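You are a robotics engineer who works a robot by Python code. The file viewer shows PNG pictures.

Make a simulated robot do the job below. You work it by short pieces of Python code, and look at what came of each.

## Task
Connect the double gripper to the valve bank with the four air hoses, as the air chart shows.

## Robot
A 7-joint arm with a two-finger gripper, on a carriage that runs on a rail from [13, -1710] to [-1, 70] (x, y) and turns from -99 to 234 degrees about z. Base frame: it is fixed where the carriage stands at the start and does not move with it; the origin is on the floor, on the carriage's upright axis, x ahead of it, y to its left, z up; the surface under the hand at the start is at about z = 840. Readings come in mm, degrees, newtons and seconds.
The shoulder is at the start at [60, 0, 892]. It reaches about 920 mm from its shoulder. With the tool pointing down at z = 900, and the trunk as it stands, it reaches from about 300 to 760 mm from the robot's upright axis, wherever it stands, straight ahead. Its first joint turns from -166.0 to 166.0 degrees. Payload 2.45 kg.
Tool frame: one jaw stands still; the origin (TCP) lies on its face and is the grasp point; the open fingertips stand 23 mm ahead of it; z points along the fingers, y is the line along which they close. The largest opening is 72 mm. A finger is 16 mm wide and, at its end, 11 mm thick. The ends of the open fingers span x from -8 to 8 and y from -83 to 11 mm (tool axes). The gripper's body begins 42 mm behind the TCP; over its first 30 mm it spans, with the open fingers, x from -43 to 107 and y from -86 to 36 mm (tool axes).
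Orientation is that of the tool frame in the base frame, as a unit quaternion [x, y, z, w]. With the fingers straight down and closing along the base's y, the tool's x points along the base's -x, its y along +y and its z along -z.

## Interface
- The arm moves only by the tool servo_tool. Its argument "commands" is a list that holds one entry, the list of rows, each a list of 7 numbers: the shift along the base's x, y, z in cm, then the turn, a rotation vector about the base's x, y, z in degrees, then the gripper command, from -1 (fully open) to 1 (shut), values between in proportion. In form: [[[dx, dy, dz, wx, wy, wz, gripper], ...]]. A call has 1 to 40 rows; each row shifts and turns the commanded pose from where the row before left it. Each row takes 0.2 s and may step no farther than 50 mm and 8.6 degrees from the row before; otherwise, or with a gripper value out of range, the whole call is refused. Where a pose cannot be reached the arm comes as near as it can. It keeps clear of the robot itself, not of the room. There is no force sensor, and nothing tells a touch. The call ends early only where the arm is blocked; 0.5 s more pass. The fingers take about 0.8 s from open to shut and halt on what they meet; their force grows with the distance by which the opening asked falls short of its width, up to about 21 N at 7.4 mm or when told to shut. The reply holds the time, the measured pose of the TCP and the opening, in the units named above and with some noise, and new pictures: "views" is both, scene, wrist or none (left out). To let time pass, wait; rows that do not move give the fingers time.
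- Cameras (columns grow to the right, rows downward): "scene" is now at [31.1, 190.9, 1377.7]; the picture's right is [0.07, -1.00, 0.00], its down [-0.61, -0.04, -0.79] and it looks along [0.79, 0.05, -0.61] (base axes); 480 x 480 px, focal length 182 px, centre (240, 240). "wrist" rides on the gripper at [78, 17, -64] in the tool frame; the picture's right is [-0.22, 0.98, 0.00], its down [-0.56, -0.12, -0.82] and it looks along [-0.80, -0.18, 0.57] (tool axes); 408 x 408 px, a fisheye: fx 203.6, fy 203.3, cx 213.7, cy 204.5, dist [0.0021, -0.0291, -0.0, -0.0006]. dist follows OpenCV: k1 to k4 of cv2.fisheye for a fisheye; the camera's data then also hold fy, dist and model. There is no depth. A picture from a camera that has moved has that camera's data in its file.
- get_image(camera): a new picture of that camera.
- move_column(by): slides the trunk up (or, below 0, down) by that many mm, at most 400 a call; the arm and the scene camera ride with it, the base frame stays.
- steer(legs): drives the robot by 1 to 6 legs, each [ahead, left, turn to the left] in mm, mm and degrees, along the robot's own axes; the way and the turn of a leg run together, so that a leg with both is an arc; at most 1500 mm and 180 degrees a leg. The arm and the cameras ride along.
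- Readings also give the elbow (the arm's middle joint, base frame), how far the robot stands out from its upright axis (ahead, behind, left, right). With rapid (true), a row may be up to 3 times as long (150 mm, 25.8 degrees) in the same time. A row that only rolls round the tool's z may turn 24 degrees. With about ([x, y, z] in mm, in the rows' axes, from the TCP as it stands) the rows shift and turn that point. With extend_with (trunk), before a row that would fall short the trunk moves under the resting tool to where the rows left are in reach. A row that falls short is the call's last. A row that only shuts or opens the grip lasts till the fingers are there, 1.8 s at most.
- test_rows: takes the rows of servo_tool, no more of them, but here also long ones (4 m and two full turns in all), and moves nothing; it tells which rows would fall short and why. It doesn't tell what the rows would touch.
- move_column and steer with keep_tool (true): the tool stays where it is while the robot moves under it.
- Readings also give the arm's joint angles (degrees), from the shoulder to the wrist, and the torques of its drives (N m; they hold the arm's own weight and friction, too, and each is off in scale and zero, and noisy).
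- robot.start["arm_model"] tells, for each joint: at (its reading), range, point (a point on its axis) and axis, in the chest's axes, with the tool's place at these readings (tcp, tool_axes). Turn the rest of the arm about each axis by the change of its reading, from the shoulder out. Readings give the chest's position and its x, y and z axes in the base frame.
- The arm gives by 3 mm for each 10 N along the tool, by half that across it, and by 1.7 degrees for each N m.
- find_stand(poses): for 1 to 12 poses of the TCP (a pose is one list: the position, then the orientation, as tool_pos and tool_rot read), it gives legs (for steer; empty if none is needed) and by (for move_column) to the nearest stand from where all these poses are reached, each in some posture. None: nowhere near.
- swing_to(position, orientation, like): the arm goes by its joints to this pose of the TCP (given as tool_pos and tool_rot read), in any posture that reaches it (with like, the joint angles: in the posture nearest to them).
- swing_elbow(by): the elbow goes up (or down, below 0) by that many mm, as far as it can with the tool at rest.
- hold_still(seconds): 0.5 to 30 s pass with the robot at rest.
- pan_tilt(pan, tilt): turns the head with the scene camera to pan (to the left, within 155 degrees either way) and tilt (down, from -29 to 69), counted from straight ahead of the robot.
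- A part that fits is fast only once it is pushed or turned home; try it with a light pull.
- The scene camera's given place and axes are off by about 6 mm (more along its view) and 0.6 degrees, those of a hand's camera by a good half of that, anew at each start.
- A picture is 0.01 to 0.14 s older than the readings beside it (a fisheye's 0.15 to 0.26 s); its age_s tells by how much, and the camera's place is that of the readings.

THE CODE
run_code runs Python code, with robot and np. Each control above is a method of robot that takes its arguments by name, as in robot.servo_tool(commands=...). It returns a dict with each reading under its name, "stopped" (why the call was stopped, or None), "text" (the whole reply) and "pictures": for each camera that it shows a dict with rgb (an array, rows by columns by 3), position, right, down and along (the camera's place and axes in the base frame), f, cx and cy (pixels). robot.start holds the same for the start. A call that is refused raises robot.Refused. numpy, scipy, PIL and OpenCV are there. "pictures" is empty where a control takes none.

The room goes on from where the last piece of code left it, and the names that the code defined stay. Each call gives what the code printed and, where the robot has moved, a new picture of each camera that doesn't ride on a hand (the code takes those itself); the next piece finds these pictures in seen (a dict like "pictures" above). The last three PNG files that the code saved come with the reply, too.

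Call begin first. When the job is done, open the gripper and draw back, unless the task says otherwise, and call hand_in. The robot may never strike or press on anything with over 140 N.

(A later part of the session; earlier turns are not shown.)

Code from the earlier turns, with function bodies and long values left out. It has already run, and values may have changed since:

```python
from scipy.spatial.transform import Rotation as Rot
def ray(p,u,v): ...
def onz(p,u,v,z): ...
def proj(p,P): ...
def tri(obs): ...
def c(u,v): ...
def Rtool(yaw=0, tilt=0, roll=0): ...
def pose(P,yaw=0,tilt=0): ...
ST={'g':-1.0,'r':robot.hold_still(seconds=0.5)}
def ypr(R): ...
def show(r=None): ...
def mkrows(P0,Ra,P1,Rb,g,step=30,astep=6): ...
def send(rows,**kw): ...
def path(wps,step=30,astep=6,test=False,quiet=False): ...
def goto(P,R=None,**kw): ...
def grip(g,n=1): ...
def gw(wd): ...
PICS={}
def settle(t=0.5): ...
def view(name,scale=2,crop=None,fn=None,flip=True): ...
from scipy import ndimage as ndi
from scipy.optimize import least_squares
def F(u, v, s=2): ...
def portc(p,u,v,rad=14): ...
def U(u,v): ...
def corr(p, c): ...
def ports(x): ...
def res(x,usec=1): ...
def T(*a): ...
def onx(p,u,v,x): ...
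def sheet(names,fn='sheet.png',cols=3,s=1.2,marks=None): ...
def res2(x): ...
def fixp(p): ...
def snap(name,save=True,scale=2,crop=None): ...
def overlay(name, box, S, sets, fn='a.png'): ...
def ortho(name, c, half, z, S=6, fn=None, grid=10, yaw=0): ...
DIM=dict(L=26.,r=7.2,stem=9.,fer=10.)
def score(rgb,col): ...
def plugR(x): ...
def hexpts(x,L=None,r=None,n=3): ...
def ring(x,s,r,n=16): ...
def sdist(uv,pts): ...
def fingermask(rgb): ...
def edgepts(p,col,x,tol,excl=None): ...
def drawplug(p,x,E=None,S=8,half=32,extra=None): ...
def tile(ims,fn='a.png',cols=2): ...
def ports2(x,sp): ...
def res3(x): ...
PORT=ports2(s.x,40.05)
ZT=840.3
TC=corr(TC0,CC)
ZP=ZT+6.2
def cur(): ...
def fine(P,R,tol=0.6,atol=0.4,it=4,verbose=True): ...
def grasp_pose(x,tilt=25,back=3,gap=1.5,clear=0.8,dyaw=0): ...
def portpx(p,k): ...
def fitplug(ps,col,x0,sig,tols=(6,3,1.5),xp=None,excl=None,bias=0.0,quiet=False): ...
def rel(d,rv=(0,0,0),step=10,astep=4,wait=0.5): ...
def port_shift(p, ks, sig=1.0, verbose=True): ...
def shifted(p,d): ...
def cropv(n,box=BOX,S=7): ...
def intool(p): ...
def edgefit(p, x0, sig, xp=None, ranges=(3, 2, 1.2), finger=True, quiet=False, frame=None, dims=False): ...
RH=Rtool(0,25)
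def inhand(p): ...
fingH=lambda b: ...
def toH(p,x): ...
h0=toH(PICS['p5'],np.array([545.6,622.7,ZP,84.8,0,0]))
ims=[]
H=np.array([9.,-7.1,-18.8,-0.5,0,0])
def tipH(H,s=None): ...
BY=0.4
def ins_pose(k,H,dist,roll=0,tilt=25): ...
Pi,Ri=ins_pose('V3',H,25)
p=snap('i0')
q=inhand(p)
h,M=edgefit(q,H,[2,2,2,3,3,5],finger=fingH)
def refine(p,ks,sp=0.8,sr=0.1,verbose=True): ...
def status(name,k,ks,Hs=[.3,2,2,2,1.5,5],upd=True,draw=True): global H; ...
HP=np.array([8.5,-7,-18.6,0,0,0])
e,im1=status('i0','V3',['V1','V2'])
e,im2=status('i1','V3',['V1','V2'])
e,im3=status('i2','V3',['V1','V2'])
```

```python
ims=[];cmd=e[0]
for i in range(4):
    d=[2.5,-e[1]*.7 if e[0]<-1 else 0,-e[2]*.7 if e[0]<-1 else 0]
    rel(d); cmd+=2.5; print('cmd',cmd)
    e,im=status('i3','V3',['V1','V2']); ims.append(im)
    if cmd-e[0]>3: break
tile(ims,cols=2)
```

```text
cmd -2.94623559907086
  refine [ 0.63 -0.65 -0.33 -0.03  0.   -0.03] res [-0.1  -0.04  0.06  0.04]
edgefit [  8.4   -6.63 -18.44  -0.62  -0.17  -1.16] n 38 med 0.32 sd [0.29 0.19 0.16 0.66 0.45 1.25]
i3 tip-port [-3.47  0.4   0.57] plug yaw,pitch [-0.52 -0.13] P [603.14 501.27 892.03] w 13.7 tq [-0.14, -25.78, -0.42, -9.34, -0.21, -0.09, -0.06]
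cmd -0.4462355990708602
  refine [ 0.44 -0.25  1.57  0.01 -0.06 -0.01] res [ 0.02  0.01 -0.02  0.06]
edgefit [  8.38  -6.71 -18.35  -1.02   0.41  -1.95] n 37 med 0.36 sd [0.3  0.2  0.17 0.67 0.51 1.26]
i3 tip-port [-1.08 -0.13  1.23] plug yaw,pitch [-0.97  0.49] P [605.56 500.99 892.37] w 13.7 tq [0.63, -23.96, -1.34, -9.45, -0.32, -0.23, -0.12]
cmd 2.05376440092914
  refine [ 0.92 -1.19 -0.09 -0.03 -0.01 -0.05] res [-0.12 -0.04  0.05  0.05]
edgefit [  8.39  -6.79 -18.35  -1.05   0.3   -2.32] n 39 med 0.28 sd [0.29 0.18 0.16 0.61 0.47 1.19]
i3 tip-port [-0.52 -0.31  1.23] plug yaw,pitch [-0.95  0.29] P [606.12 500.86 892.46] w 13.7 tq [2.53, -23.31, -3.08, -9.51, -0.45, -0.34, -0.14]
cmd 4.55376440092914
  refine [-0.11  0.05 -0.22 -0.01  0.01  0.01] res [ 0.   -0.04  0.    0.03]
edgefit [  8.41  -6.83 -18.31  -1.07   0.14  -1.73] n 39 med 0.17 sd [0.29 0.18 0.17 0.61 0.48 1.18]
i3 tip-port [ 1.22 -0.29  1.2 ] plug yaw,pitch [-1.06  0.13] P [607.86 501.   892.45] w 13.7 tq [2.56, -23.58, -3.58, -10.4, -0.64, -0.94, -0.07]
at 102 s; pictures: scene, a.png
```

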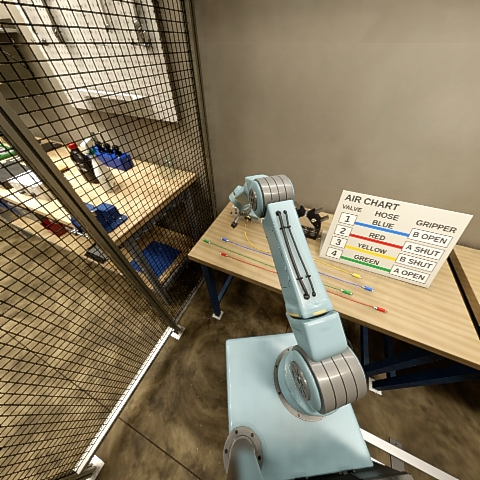

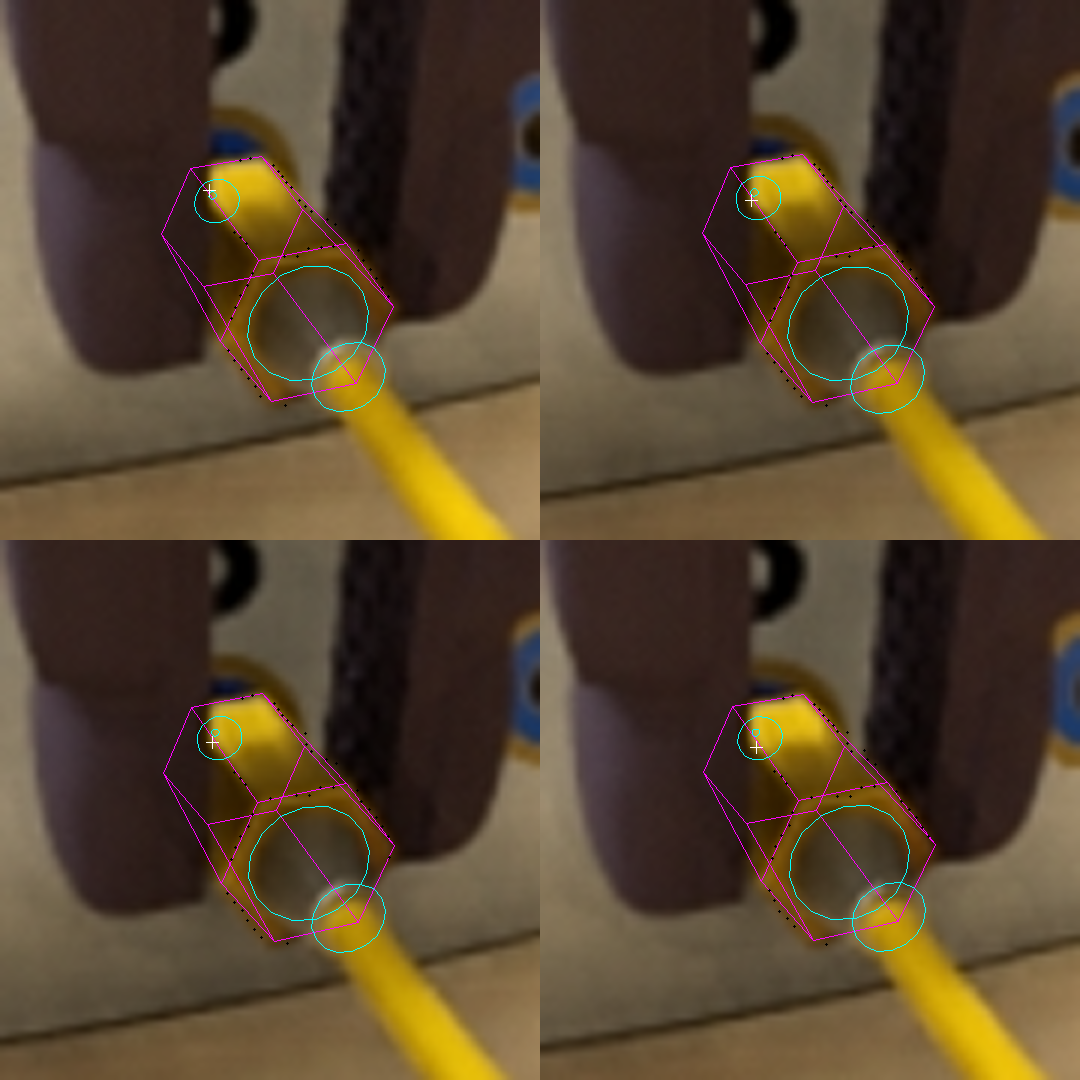

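```python
AM=robot.start['arm_model']
def fk(q):
    pts=np.array(AM['point'],float); ax=np.array(AM['axis'],float); tcp=np.array(AM['tcp'],float); Rt=np.array(AM['tool_axes'],float).T
    for i in range(7):
        R=Rot.from_rotvec(ax[i]/np.linalg.norm(ax[i])*np.radians(q[i]-AM['at'][i])); o=pts[i].copy()
        pts[i+1:]=R.apply(pts[i+1:]-o)+o if i<6 else pts[i+1:]
        if i<6: ax[i+1:]=R.apply(ax[i+1:])
        tcp=R.apply(tcp-o)+o; Rt=R.as_matrix()@Rt
    return pts,ax,tcp,Rt
def force(tq0,r=None):
    r=r or ST['r']; pts,ax,tcp,Rt=fk(r['joint angles']); C=np.array(r['chest axes']).T
    pt=tcp+Rt@np.array([-10,-7,20.]); J=np.cross(ax,pt-pts)/1000
    w=np.array([1/.4,1/.6,1/.4,1/.3,1/.08,1/.1,1/.06])
    f=np.linalg.lstsq(J*w[:,None],(np.array(r['joint torques'])-tq0)*w,rcond=None)[0]
    return C@f   # force that the tool puts on the thing
TQ0=np.mean([[-0.47,-25.51,-0.65,-9.29,-0.2,-0.09,-0.05],[0.08,-25.59,-0.39,-9.69,-0.21,-0.16,-0.09],[-0.14,-25.78,-0.42,-9.34,-0.21,-0.09,-0.06]],0)
print(force(TQ0))
ims=[]
for i in range(4):
    rel([2,0,0]); cmd+=2; f=force(TQ0); print('cmd',cmd,'F',f)
    e,im=status('i3','V3',['V1','V2']); ims.append(im)
    if f[0]>20: break
tile(ims,cols=2)
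```

```text
[ 8.91  0.85 -4.92]
cmd 6.55376440092914 F [12.8   3.39 -5.77]
  refine [ 0.26 -0.27 -0.87  0.01  0.02 -0.02] res [-0.07  0.07  0.04 -0.09]
edgefit [  8.37  -6.86 -18.31  -1.33   0.29  -1.86] n 39 med 0.25 sd [0.3  0.18 0.16 0.59 0.45 1.37]
i3 tip-port [ 2.04 -0.4   1.32] plug yaw,pitch [-1.42  0.05] P [608.8  501.09 892.62] w 13.7 tq [2.75, -24.0, -3.79, -11.69, -0.8, -1.69, -0.2]
cmd 8.55376440092914 F [10.69  3.29 -3.12]
  refine [-0.29 -1.27  0.89  0.   -0.02 -0.03] res [ 0.11  0.02 -0.13  0.01]
edgefit [  8.39  -6.83 -18.33  -1.19   0.31  -1.53] n 41 med 0.2 sd [0.29 0.19 0.18 0.63 0.56 1.27]
i3 tip-port [ 5.27 -0.13  1.07] plug yaw,pitch [-1.45 -0.03] P [612.06 501.39 892.42] w 13.7 tq [1.86, -25.42, -2.91, -11.89, -0.85, -1.58, -0.13]
cmd 10.55376440092914 F [10.65  2.74 -2.42]
  refine [ 0.76 -0.14 -0.46  0.    0.01 -0.02] res [-0.11  0.05  0.09 -0.05]
edgefit [  8.42  -6.82 -18.36  -1.09   0.13  -1.56] n 40 med 0.22 sd [0.3  0.19 0.18 0.65 0.55 1.24]
i3 tip-port [ 5.95 -0.34  1.42] plug yaw,pitch [-1.32 -0.22] P [612.71 501.13 892.88] w 13.7 tq [1.91, -25.7, -3.97, -12.21, -0.8, -1.53, -0.13]
cmd 12.55376440092914 F [17.11  5.5  -5.5 ]
  refine [ 0.6  -0.6  -0.47 -0.02  0.01 -0.03] res [-0.09 -0.03  0.05  0.03]
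edgefit [  8.41  -6.9  -18.39  -1.21  -0.04  -1.66] n 42 med 0.22 sd [0.3  0.18 0.17 0.63 0.52 1.25]
i3 tip-port [ 6.42 -0.37  1.11] plug yaw,pitch [-1.65 -0.48] P [613.25 501.33 892.71] w 13.7 tq [3.47, -25.35, -4.63, -13.35, -0.99, -2.55, -0.15]
at 106 s; pictures: scene, a.png
```

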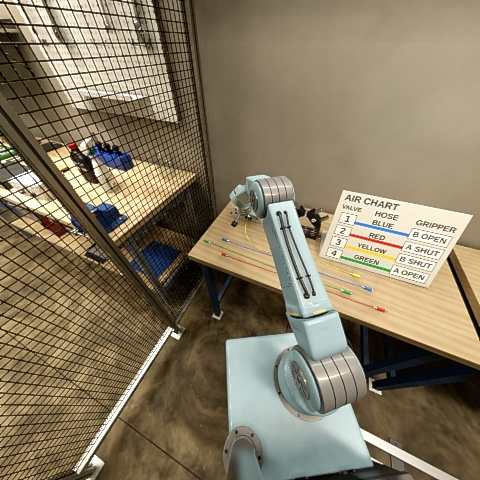

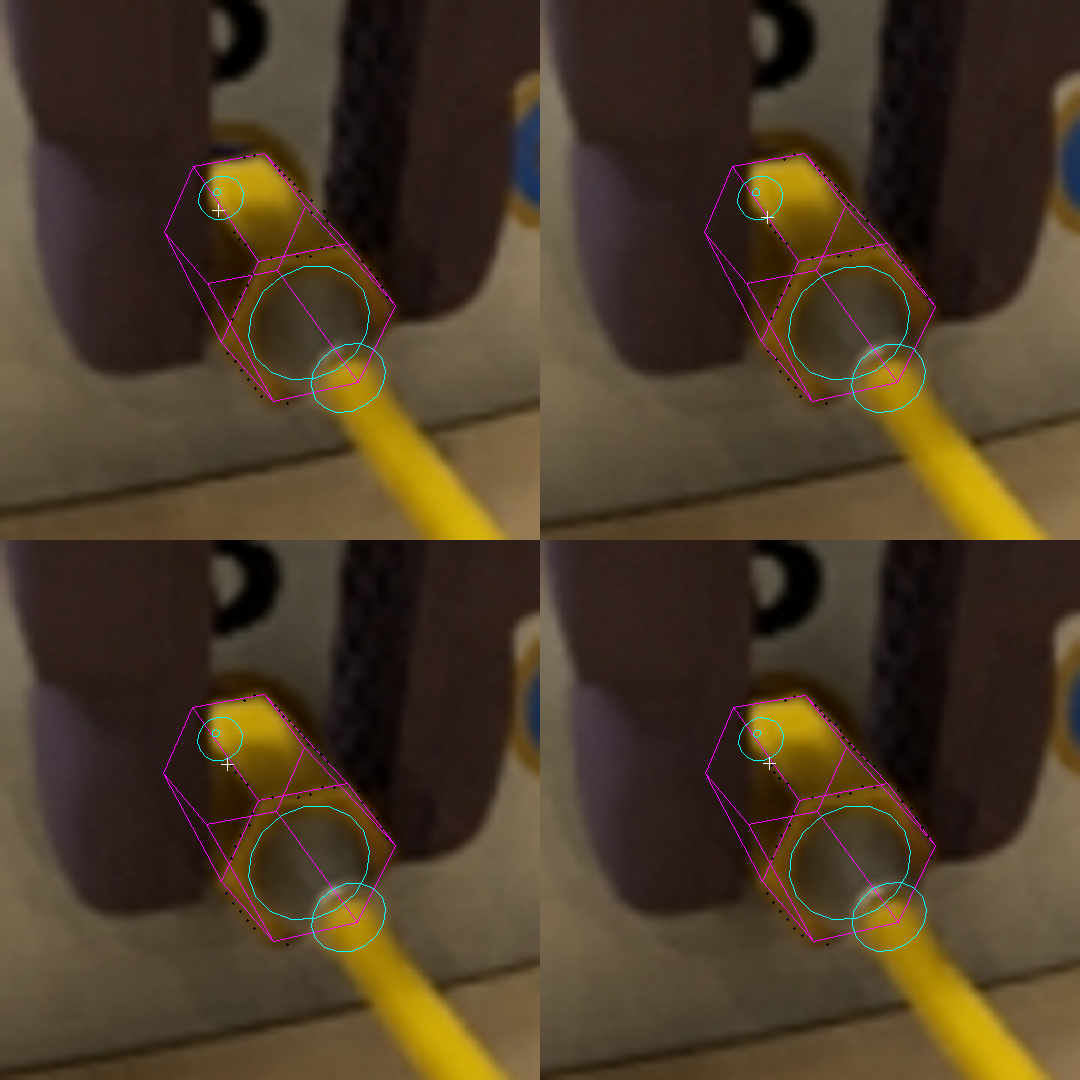

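```python
ims=[]
for dx in (1.5,1.5,-5,-3,-2,-1.5):
    rel([dx,0,0]); cmd+=dx; f=force(TQ0); print('cmd',cmd,'F',f)
    e,im=status('i3','V3',['V1','V2']); ims.append(im)
    if f[0]<-6: break
tile(ims,cols=3)
```

```text
cmd 14.05376440092914 F [20.92  6.49 -5.31]
  refine [-0.53  0.01 -0.87 -0.    0.03  0.  ] res [ 0.02  0.01 -0.02 -0.04]
edgefit [  8.41  -6.93 -18.38  -1.27   0.04  -1.59] n 40 med 0.21 sd [0.3  0.18 0.17 0.63 0.51 1.27]
i3 tip-port [ 6.66 -0.36  1.18] plug yaw,pitch [-1.61 -0.63] P [613.55 501.37 892.85] w 13.7 tq [4.01, -25.58, -5.86, -14.99, -1.3, -3.05, -0.19]
cmd 15.55376440092914 F [24.17  6.64 -5.72]
  refine [ 0.88  0.28  0.04 -0.01 -0.01 -0.  ] res [-0.12 -0.02  0.11  0.03]
edgefit [  8.41  -7.01 -18.45  -1.45   0.15  -2.18] n 42 med 0.19 sd [0.3  0.17 0.15 0.59 0.41 1.25]
i3 tip-port [ 6.19 -0.65  1.13] plug yaw,pitch [-1.83 -0.73] P [613.16 501.22 892.96] w 13.7 tq [4.92, -25.77, -7.39, -15.72, -1.55, -3.43, -0.16]
cmd 10.55376440092914 F [ 9.11  3.02 -4.51]
  refine [ 0.47 -0.78  0.07 -0.01 -0.01 -0.03] res [-0.04  0.    0.01  0.01]
edgefit [  8.4   -6.93 -18.43  -1.39   0.13  -2.21] n 42 med 0.22 sd [0.29 0.18 0.17 0.64 0.48 1.24]
i3 tip-port [ 6.78 -0.43  0.99] plug yaw,pitch [-1.5  -0.23] P [613.55 501.16 892.55] w 13.7 tq [1.28, -24.22, -2.69, -10.9, -0.63, -1.32, -0.11]
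cmd 7.55376440092914 F [ 3.88  1.96 -4.09]
  refine [ 0.41 -0.34  0.96  0.   -0.03 -0.01] res [ 0.    0.   -0.01  0.04]
edgefit [  8.4   -6.93 -18.37  -1.55   0.34  -1.92] n 42 med 0.19 sd [0.29 0.17 0.15 0.58 0.44 1.19]
i3 tip-port [ 6.77 -0.48  1.13] plug yaw,pitch [-1.62  0.3 ] P [613.44 501.15 892.38] w 13.7 tq [0.03, -23.63, -0.8, -9.36, -0.3, -0.61, -0.13]
cmd 5.55376440092914 F [-2.06 -1.54 -3.08]
  refine [-0.12 -0.4  -1.32 -0.03  0.04 -0.01] res [-0.05 -0.05  0.02  0.01]
edgefit [  8.4   -6.92 -18.46  -1.24   0.17  -1.86] n 42 med 0.18 sd [0.29 0.18 0.16 0.6  0.45 1.21]
i3 tip-port [ 6.55 -0.4   1.05] plug yaw,pitch [-1.14  0.43] P [613.1  500.96 892.3 ] w 13.7 tq [-0.51, -22.65, -0.2, -7.48, -0.07, 0.51, 0.0]
cmd 4.05376440092914 F [-6.05 -1.61 -2.43]
  refine [ 0.11 -0.33 -0.68 -0.02  0.02 -0.01] res [-0.04 -0.03  0.02  0.01]
edgefit [  8.41  -6.98 -18.47  -1.56   0.25  -3.21] n 39 med 0.27 sd [0.3  0.18 0.17 0.6  0.48 1.27]
i3 tip-port [ 6.37 -0.65  1.18] plug yaw,pitch [-1.45  0.76] P [612.83 500.91 892.27] w 13.7 tq [-1.85, -22.74, 1.29, -6.49, 0.24, 0.88, -0.03]
at 111 s; pictures: scene, a.png
```

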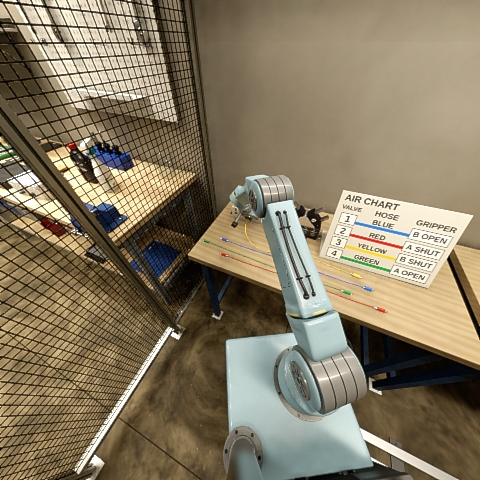

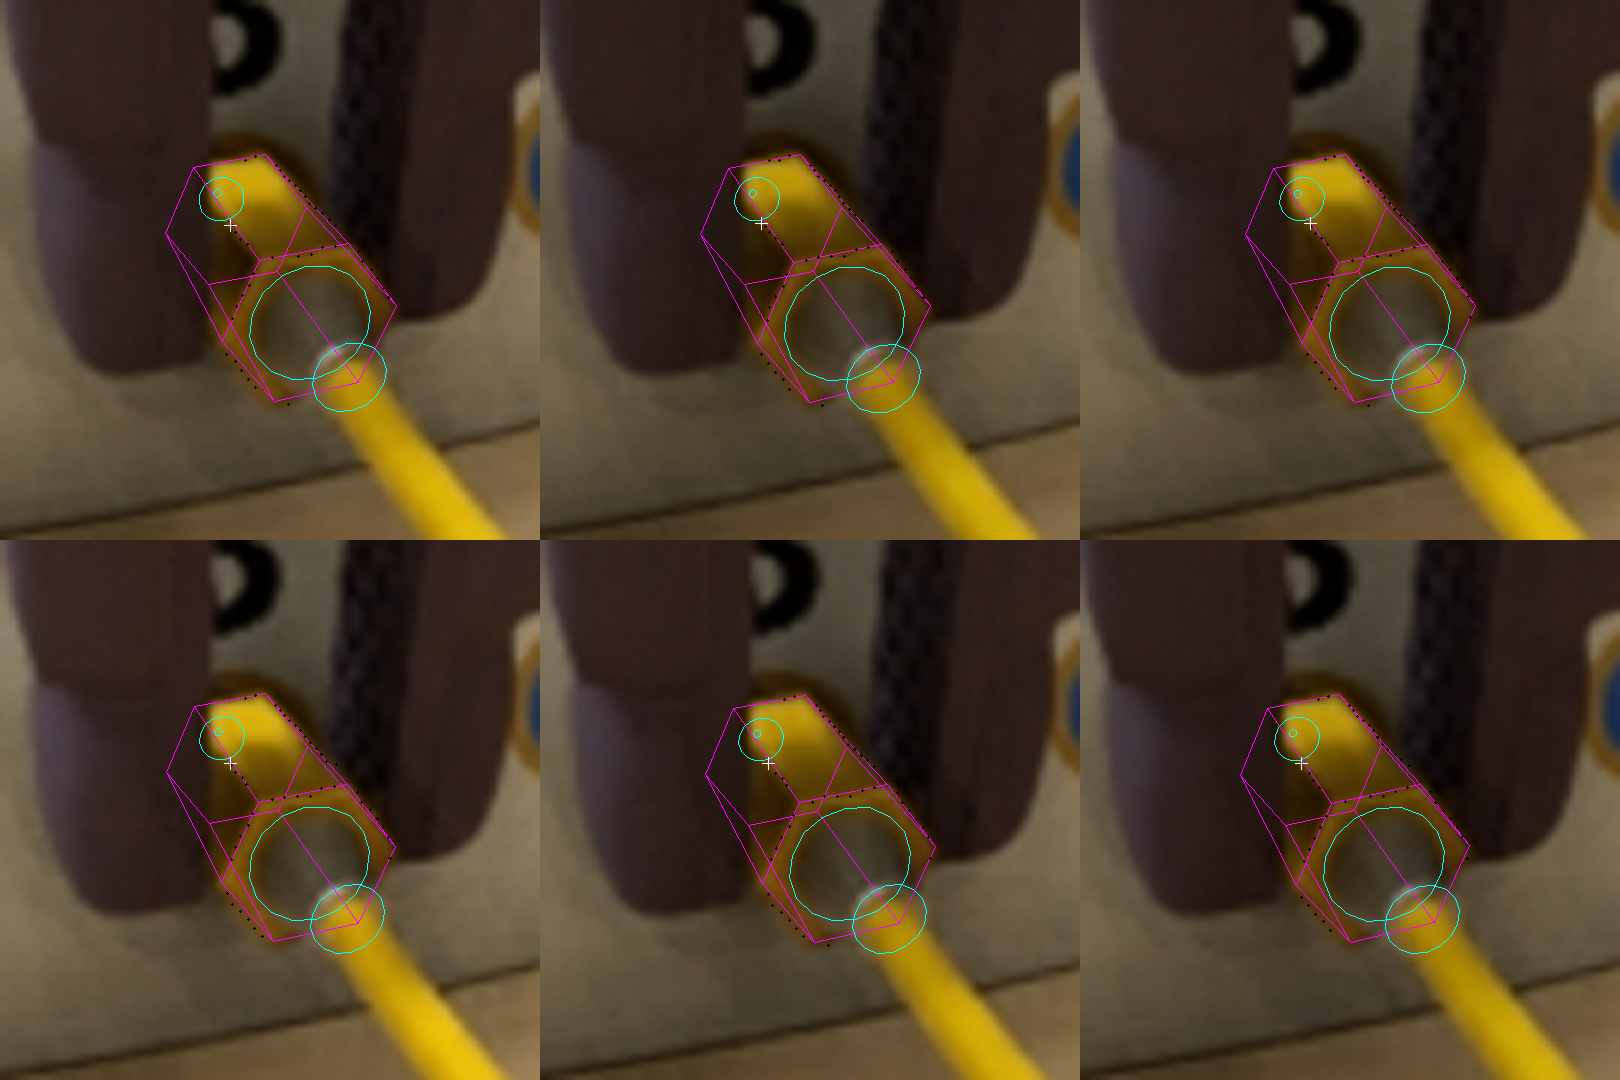

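```python
rel([2.3,0,0.5]); print(force(TQ0))
grip(gw(24),3); rel([0,3,0],wait=0); rel([-8,0,30],step=8)
snap('s0',save=False)
goto([575,500,935],Rtool(0,20)); settle(); snap('s1',save=False)
goto([600,440,915],Rtool(35,10)); settle(); snap('s2',save=False)
sheet(['s1','s2'],cols=2,s=2)
```

```text
[-3.42 -2.19 -2.15]
t 116.5 pos [573.6, 501.0, 935.7] yaw/tilt/roll [ 0.15 20.15  0.21] w 23.6 stop None 
   q [-10.1, 49.6, 3.1, 78.8, -36.5, 44.9, 47.1] tq [-0.14, -23.42, 0.68, -9.78, -0.15, 0.07, -0.09] elb [309.0, 311.8, 1274.8]
t 118.8 pos [603.1, 439.4, 914.8] yaw/tilt/roll [34.57  9.95 -0.09] w 23.6 stop None 
   q [9.2, 53.1, 20.9, 77.3, -37.2, 51.0, -0.2] tq [-0.22, -24.06, 4.14, -9.17, -0.12, -0.2, -0.01] elb [374.1, 227.0, 1259.2]
at 119 s; pictures: scene, sheet.png
```

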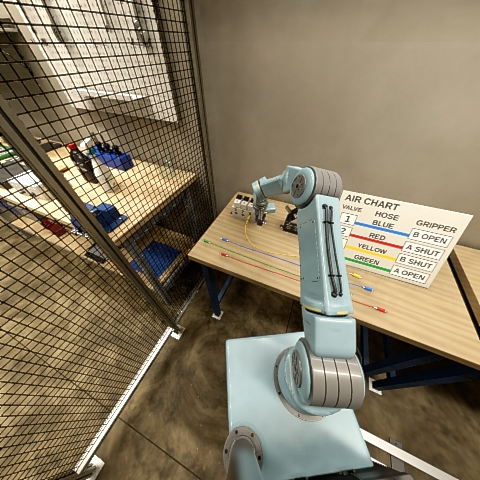

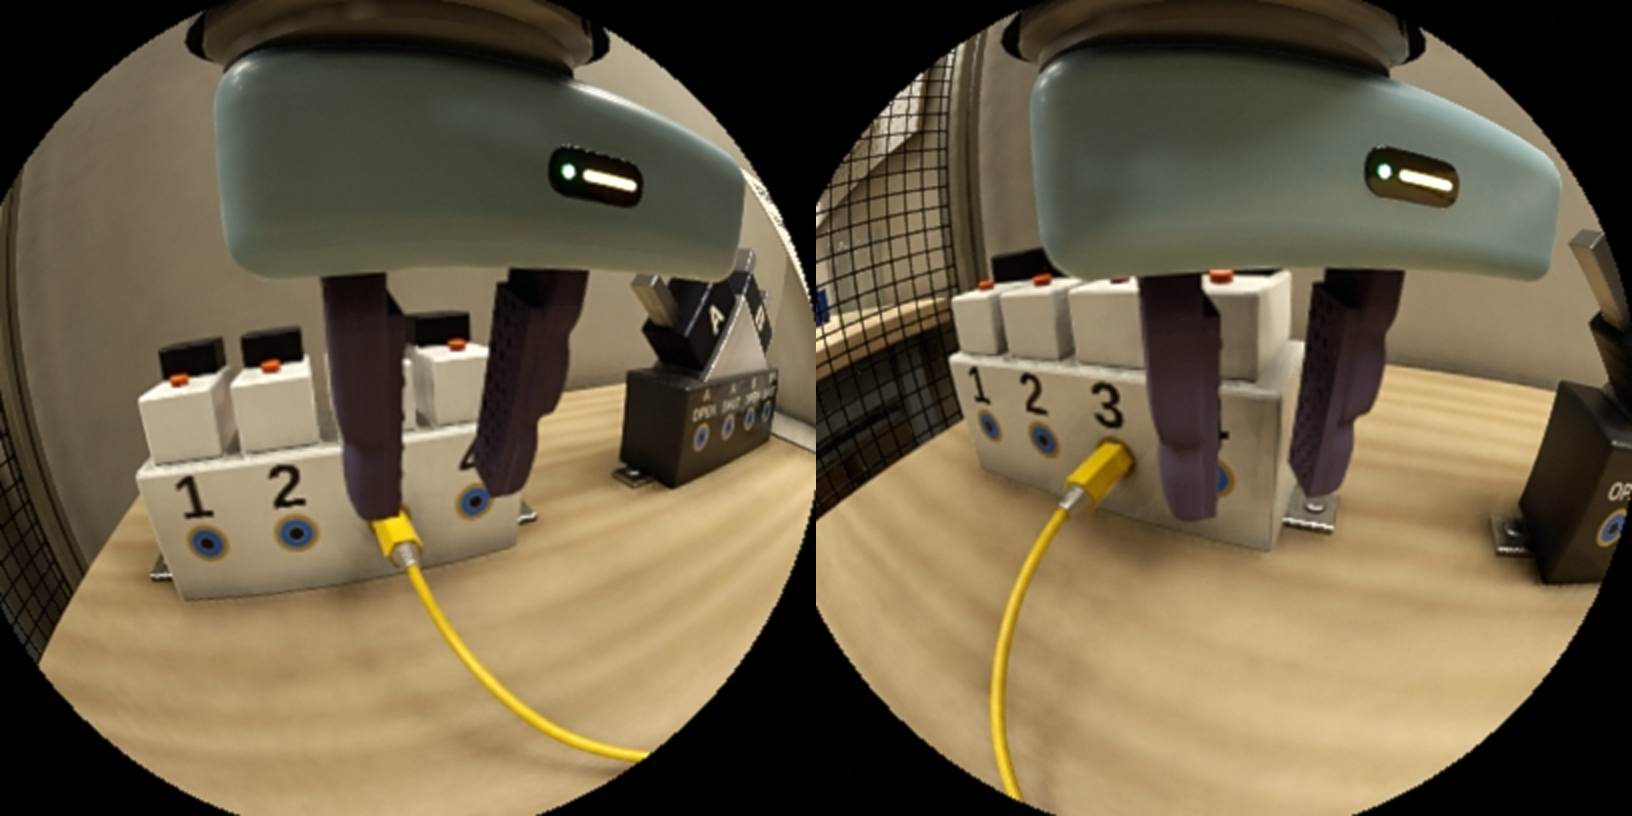

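```python
ims=[]
for n,ks in (('s1',['V1','V2']),('s2',['V1','V2'])):
    q=refine(PICS[n],ks); PICS[n]=q
    x0=np.r_[PORT['V3']-[14,0,0],BY,0,0]
    x,M=edgefit(q,x0,[3,.2,.2,1,1,5],finger=lambda b:q['R'].apply(b)+q['P']); print('gap',PORT['V3'][0]-x[0]-13)
    ims.append(drawplug(q,x,M,S=8,half=32))
tile(ims)
goto([520,400,980],Rtool(0,10)); 
goto([470,150,1010],Rtool(-70,0)); settle(); snap('o0')
```

```text
refine [ 0.8  -0.45  0.79 -0.   -0.05 -0.03] res [-0.06  0.04  0.03  0.02]
edgefit [622.45 493.95 873.09   1.45  -0.21  -0.02] n 48 med 0.25 sd [0.51 0.1  0.19 0.55 0.93 1.6 ]
gap 1.6330018094179195
  refine [ 0.9  -0.27  0.83  0.03 -0.05 -0.05] res [-0.    0.08 -0.03 -0.01]
edgefit [623.44 494.15 873.01  -0.28   1.9    4.47] n 72 med 0.33 sd [0.24 0.15 0.15 0.62 0.6  0.99]
gap 0.6401304018287419
t 120.9 pos [521.2, 399.5, 980.3] yaw/tilt/roll [ 0.11 10.21 -0.01] w 23.6 stop None 
   q [2.5, 36.0, 11.5, 97.0, -32.0, 47.5, 37.3] tq [-0.6, -19.9, 2.7, -9.13, -0.1, 0.16, -0.06] elb [289.6, 224.2, 1348.7]
t 123.8 pos [471.6, 152.7, 1011.6] yaw/tilt/roll [-70.21  -0.1    0.35] w 23.6 stop None 
   q [18.8, 20.5, -3.6, 117.5, -10.6, 48.6, 63.0] tq [-0.14, -14.0, -0.43, -8.2, 0.0, 0.36, -0.07] elb [226.2, 126.8, 1410.0]
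at 124 s; pictures: scene, a.png, o0.png
```

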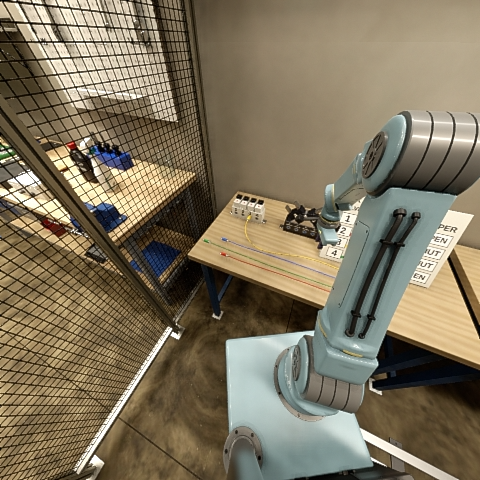

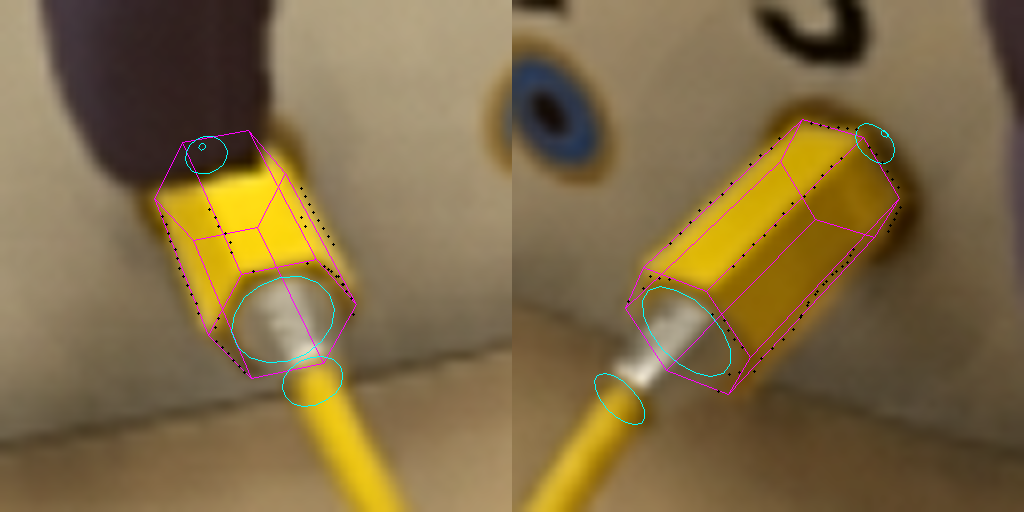

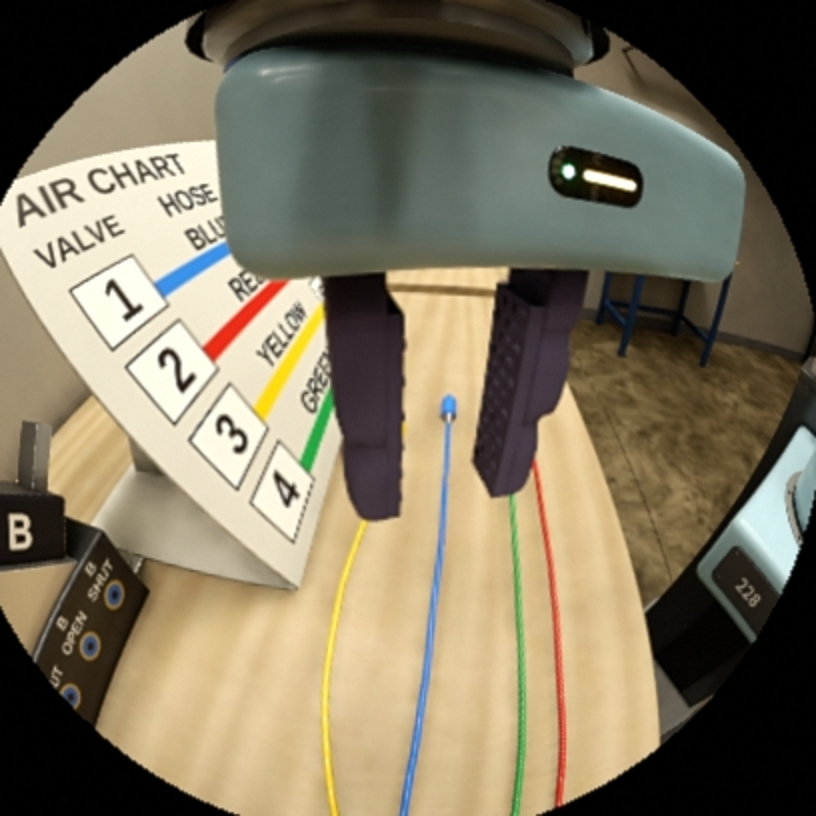

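```python
DIM['r']=7.3
print(onz(PICS['o0'],*F(402,432),ZP),onz(PICS['o0'],*F(448,408),ZP),'chart',onz(PICS['o0'],*F(297,588),ZT),onz(PICS['o0'],*F(337,470),ZT))
grip(gw(40),1)
goto([490,-75,930],Rtool(-90,0)); settle(); snap('q0')
ortho('q0',(480,-50),100,ZP,S=4,fn='a.png',grid=20);
```

```text
[488.92 -45.7  846.5 ] [449.56 -85.96 846.5 ] chart [538.62 110.75 840.3 ] [536.33   1.13 840.3 ]
t 127.2 pos [489.3, -77.2, 931.5] yaw/tilt/roll [-89.68  -0.08  -0.24] w 39.8 stop None 
   q [44.9, 34.0, -8.3, 111.8, -2.6, 40.5, 50.3] tq [-0.69, -18.62, -1.05, -7.78, -0.04, 0.37, 0.05] elb [298.4, 21.6, 1360.8]
at 128 s; pictures: scene, q0.png, a.png
```

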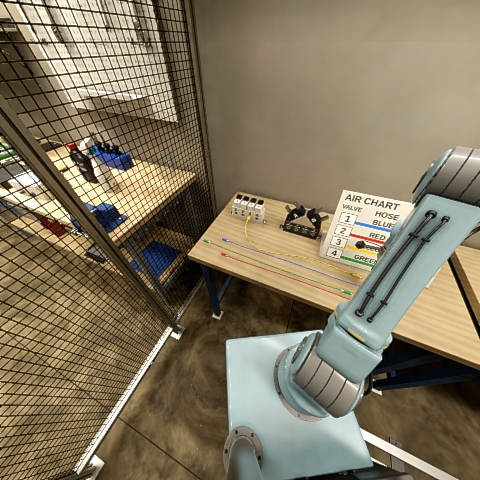

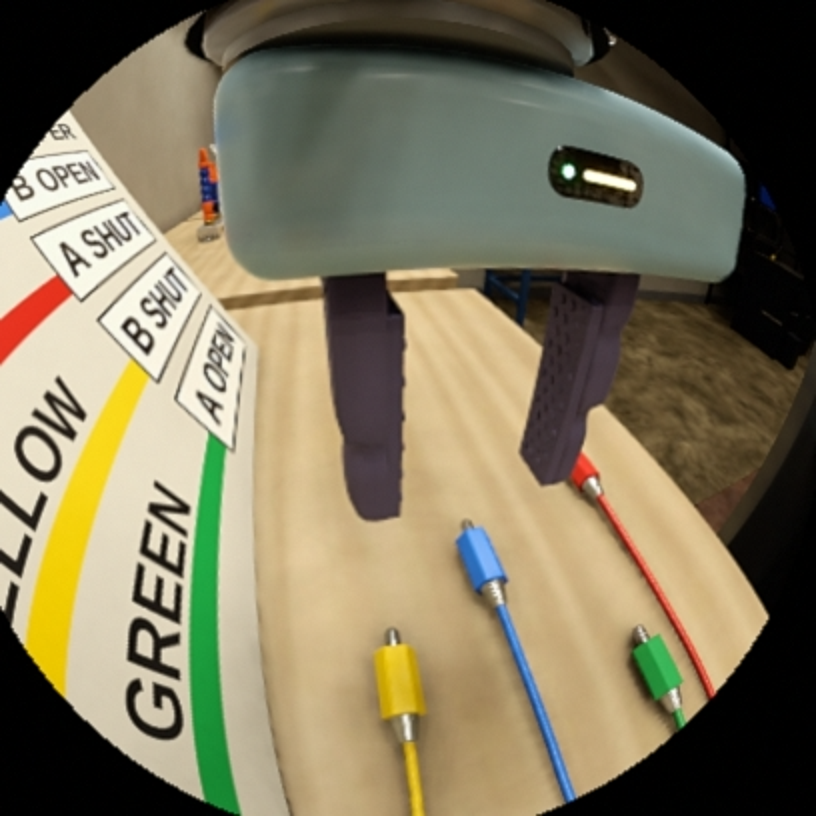

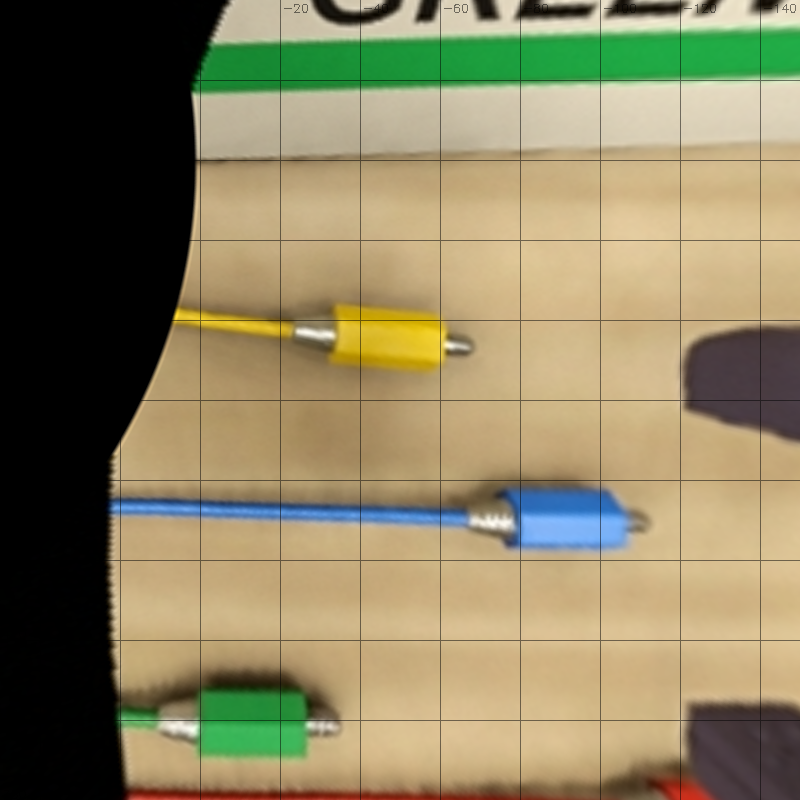

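```python
def wfinger(q): return lambda b:q['R'].apply(b)+q['P']
def locate(n,col,x0,rolls=(0,15,30,45)):
    p=PICS[n]; x,E=fitplug([p],col,x0,[6,6,.3,10,1,30],quiet=True); out=[]
    for ro in rolls:
        x1=x.copy(); x1[5]=ro; x1[2]=x0[2]
        xx,M=edgefit(p,x1,[3,3,.3,4,1,10],finger=wfinger(p)); out.append((xx,M))
    return out
o=locate('q0','y',[495.5,-46.5,ZP,-95,0,0])
tile([drawplug(PICS['q0'],x,M,S=6,half=36) for x,M in o],cols=4)
```

```text
edgefit [496.03 -45.58 846.5  -96.     0.03   8.  ] n 59 med 0.26 sd [0.1  0.15 0.29 0.58 0.9  1.17]
edgefit [495.29 -46.08 846.5  -93.26   0.14  23.12] n 70 med 0.27 sd [0.08 0.17 0.29 0.49 0.94 1.14]
edgefit [495.56 -46.25 846.49 -95.43   0.29  29.42] n 64 med 0.27 sd [0.07 0.18 0.29 0.55 0.99 1.16]
edgefit [494.57 -45.76 846.49 -95.41  -0.06  53.93] n 61 med 0.28 sd [0.1  0.15 0.29 0.57 0.89 1.19]
at 128 s; pictures: a.png
```

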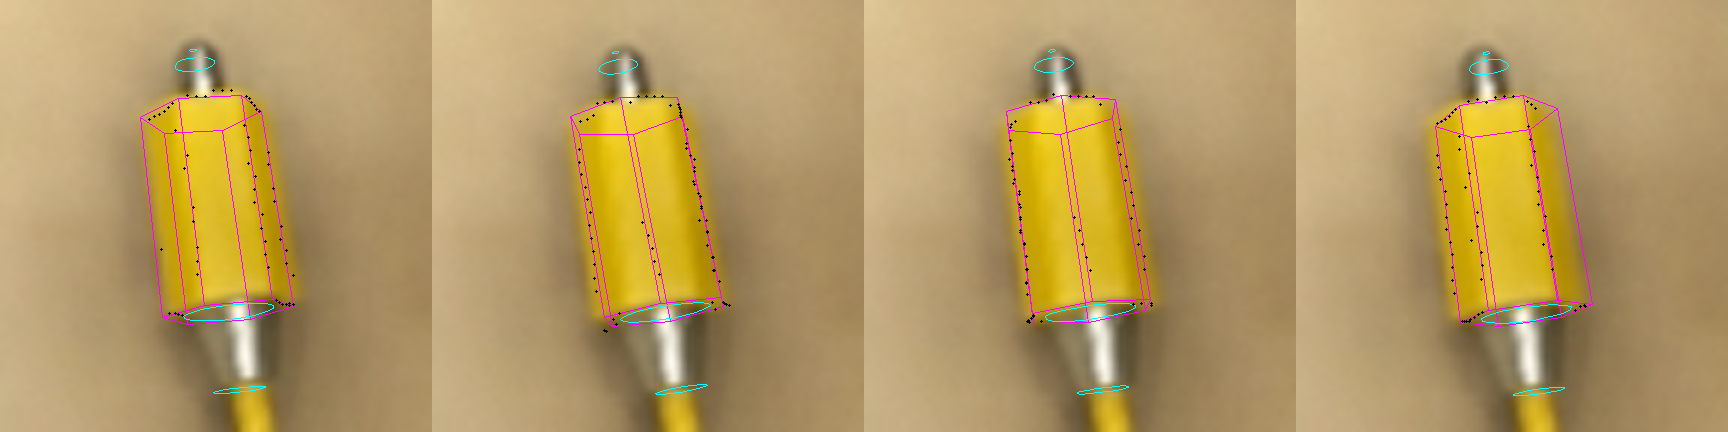

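```python
DIM['r']=7.5; ZP=ZT+6.5
x,M=edgefit(PICS['q0'],[495.3,-46.3,ZP,-95,0,0],[3,3,.1,4,.5,1],finger=wfinger(PICS['q0']),dims=True)
x,M=edgefit(PICS['q0'],[495.3,-46.3,ZP,-95,0,0],[3,3,.1,4,.5,1],finger=wfinger(PICS['q0'])); X=x.copy()
im0=drawplug(PICS['q0'],x,M,S=6,half=45)
hq=inhand(PICS['i3']); h,M=edgefit(hq,[10.3,-7,-19.3,0,0,0],[2,2,2,3,3,5],finger=fingH); im2=drawplug(hq,h,M,S=6,half=45)
Pg,Rg=grasp_pose(X); print(Pg)
grip(gw(28),1)
path([(Pg+[0,0,50],Rg),(Pg+[0,0,14],Rg)],step=20); settle()
p=snap('q1'); x,M=edgefit(p,X,[2,2,2,2,.5,1],finger=wfinger(p)); print(p['P'],Pg, x-X)
tile([im0,drawplug(p,x,M,S=6,half=45),im2],cols=3)
```

```text
edgefit [495.22 -45.53 846.8  -96.62   0.02  -0.14  25.93   6.98] n 56 med 0.36 sd [0.11 0.13 0.1  0.62 0.49 0.87 0.23 0.14]
edgefit [495.32 -45.15 846.79 -96.2   -0.1   -0.35] n 62 med 0.51 sd [0.13 0.12 0.1  0.62 0.48 0.92]
edgefit [  8.43  -6.79 -18.75  -0.83   0.37  -1.46] n 39 med 0.14 sd [0.78 0.27 0.32 0.62 0.52 1.04]
[505.52 -34.55 865.33]
t 130.1 pos [505.1, -29.8, 877.9] yaw/tilt/roll [-96.2   24.94   0.13] w 27.6 stop None 
   q [11.3, 46.3, -33.2, 114.7, -11.1, 27.8, 86.7] tq [0.07, -18.58, -5.42, -5.81, -0.09, 0.16, -0.12] elb [358.6, 174.0, 1299.2]
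edgefit [495.22 -46.49 844.4  -95.62   0.03  -0.61] n 48 med 0.15 sd [0.36 0.89 0.44 0.58 0.38 0.81]
[505.05 -31.21 876.45] [505.52 -34.55 865.33] [-0.1  -1.34 -2.39  0.59  0.14 -0.26]
at 131 s; pictures: scene, q1.png, a.png
```

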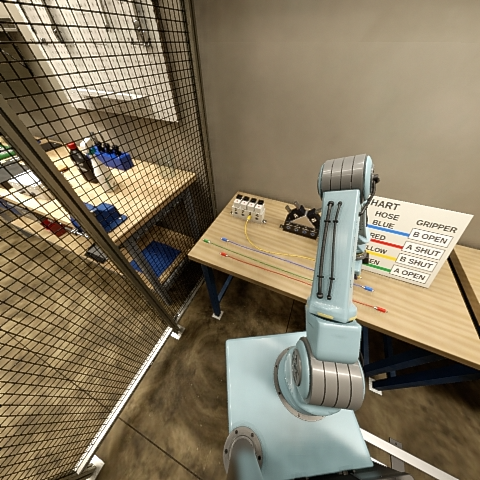

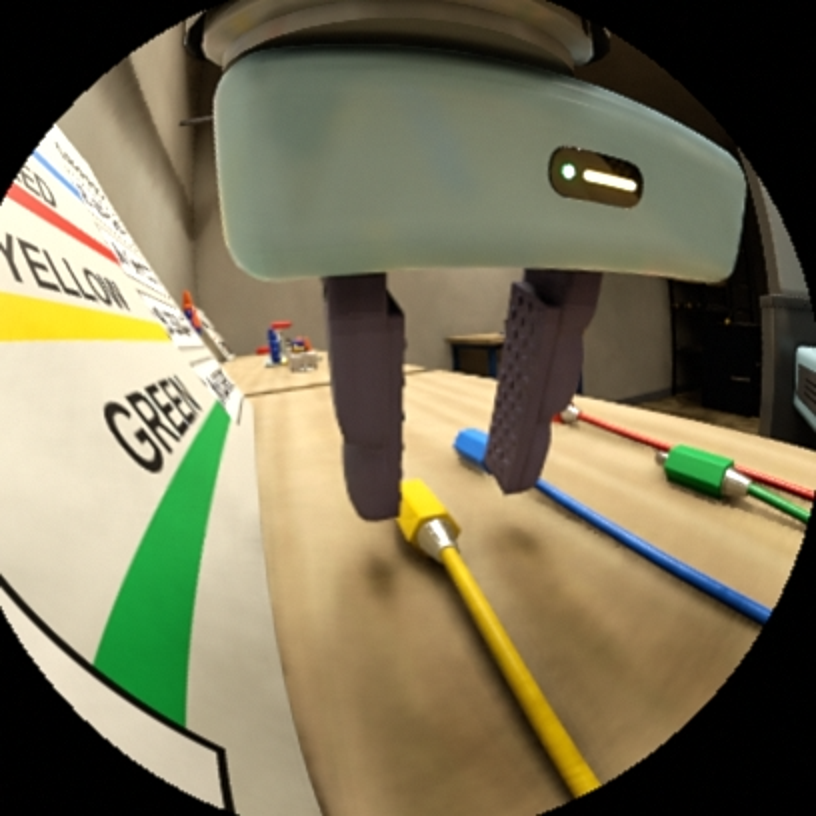

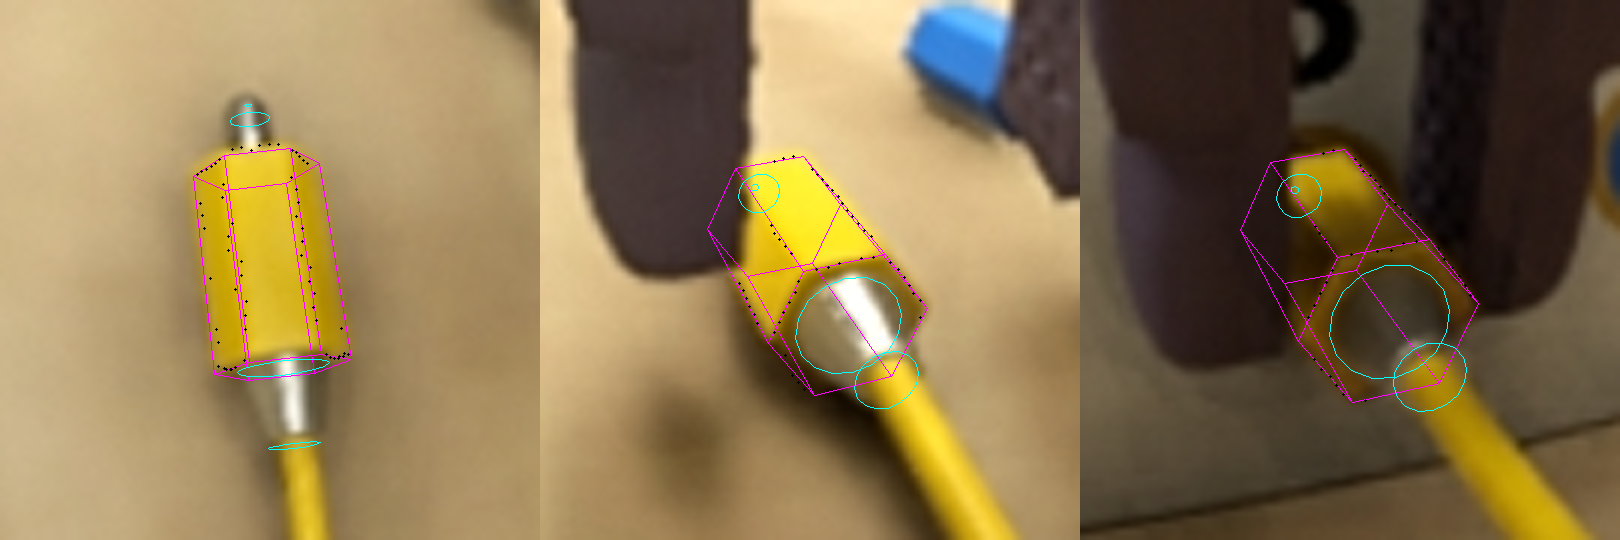

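```python
def descend(X,name,above=0,tilt=25,**kw):
    p=snap(name,save=False); x,M=edgefit(p,X,[2,2,2,2,.5,2],finger=wfinger(p))
    Pg,Rg=grasp_pose(x,tilt=tilt,**kw); d=Pg-p['P']+[0,0,x[2]-ZP+above]
    rv=(Rg*p['R'].inv()).as_rotvec(degrees=True)
    print(' move',d,rv,'P',p['P']); return d,rv,x,drawplug(p,x,M,S=6,half=45)
tq=np.array(ST['r']['joint torques'])
d,rv,x,im1=descend(X,'q1',4); rel(d,rv,step=6); print(force(tq))
d,rv,x,im2=descend(x,'q2',0); rel(d,rv,step=6); print(force(tq))
d,rv,x,im3=descend(x,'q3',0); show()
tile([im1,im2,im3],cols=3)
```

```text
edgefit [495.15 -46.57 844.35 -95.65   0.03  -0.93] n 50 med 0.16 sd [0.36 0.87 0.44 0.63 0.38 1.16]
 move [ 0.21 -4.66 -9.57] [-0.11  0.06  0.62] P [505.05 -31.21 876.45]
[-0.8  -0.91 -2.33]
edgefit [493.95 -46.98 844.55 -95.67  -0.08  -1.22] n 48 med 0.13 sd [0.41 0.88 0.4  0.65 0.38 1.01]
 move [-0.53 -1.54 -4.66] [-0.17  0.09  0.06] P [504.58 -34.75 867.74]
[-0.46 -0.49 -2.57]
edgefit [495.8  -47.39 844.62 -96.27   0.25  -1.99] n 50 med 0.22 sd [0.39 0.81 0.35 0.73 0.42 1.19]
 move [-0.38  0.69 -0.46] [-0.12  0.14 -0.6 ] P [506.4  -37.49 863.61]
t 132.9 pos [505.3, -36.4, 864.4] yaw/tilt/roll [-95.71  24.86   0.1 ] w 27.6 stop None 
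   q [12.6, 47.9, -32.4, 114.6, -10.4, 25.7, 86.6] tq [-0.27, -18.04, -5.53, -5.55, -0.11, 0.23, -0.01] elb [366.6, 171.7, 1289.8]
at 133 s; pictures: scene, a.png
```

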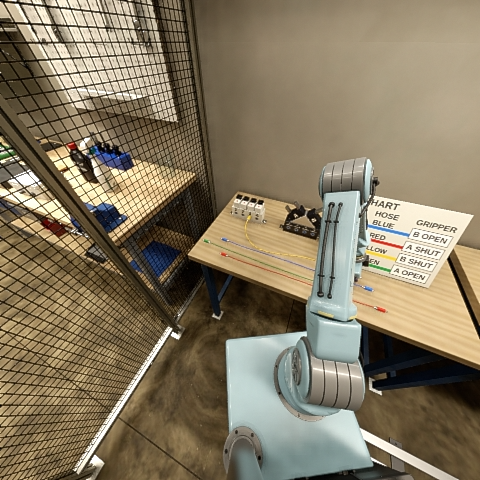

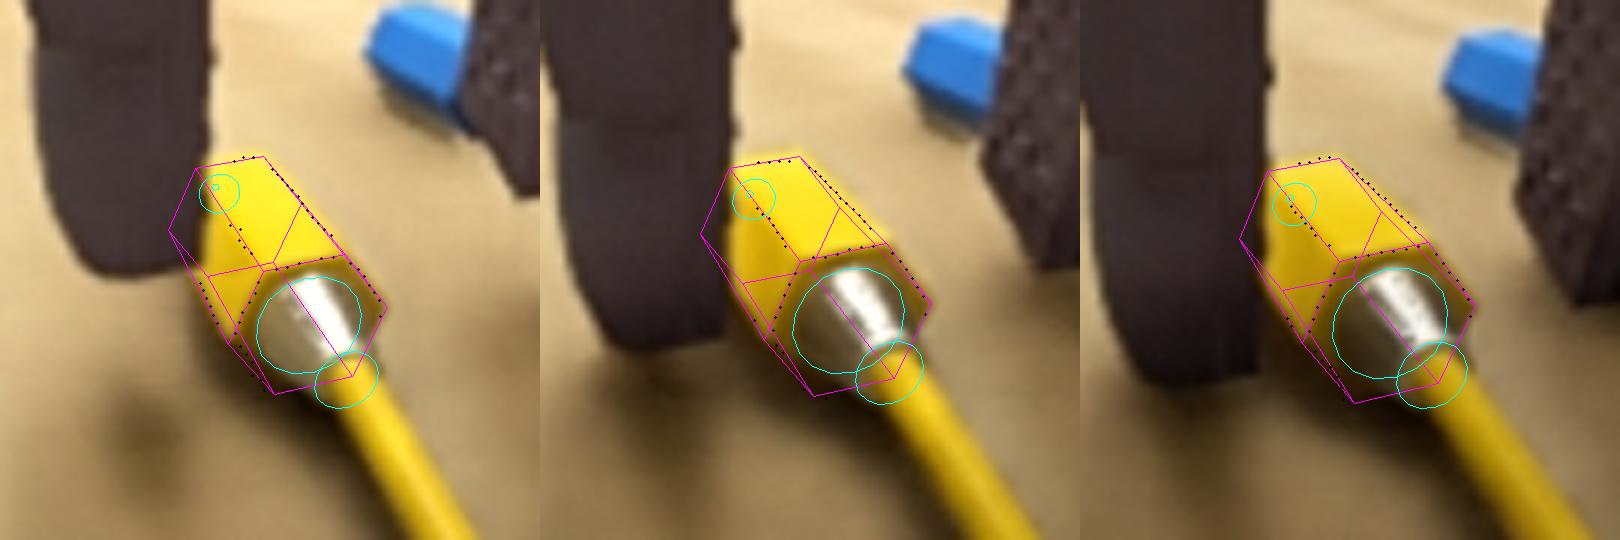

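```python
def close_lift(name,lift=30):
    global H,HP
    grip(gw(18),2); grip(1,3); w0=ST['r']['width']
    rel([0,0,lift],step=8); p=snap(name,save=False); hq=inhand(p)
    H,M=edgefit(hq,[9.5,-7,-19,0,0,0],[2,2,2,3,3,8],finger=fingH); HP=np.r_[H[0]+1.5,-7.2,H[2]-.5,0,0,H[5]]
    print('width',w0,ST['r']['width']); return drawplug(hq,H,M,S=6,half=45)
im1=close_lift('q4')
Pi,Ri=ins_pose('BS',HP,30,roll=-35); print(Pi)
wp=[([490,20,905],Rtool(-60,25)),([480,100,905],Rtool(-25,25)),([500,185,905],Rtool(0,25,-15)),([540,Pi[1],Pi[2]+5],Ri),(Pi,Ri)]
path(wp,test=True)
path(wp[:4],step=12,astep=4); settle(); snap('q5'); tile([im1],cols=1)
```

```text
edgefit [  9.14  -7.62 -18.85   2.46   2.37  -0.12] n 40 med 0.21 sd [0.88 0.32 0.36 0.81 0.62 1.11]
width 13.6 13.6
[576.72 180.49 884.52]
every row is in reach
t 143.2 pos [537.2, 179.4, 889.0] yaw/tilt/roll [  0.34  25.34 -35.15] w 13.6 stop None 
   q [-26.6, 52.3, -44.3, 118.6, -45.0, 13.4, 56.7] tq [-0.77, -18.0, -8.96, -4.68, -0.07, 0.45, -0.03] elb [264.7, 361.1, 1272.4]
at 144 s; pictures: scene, q5.png, a.png
```

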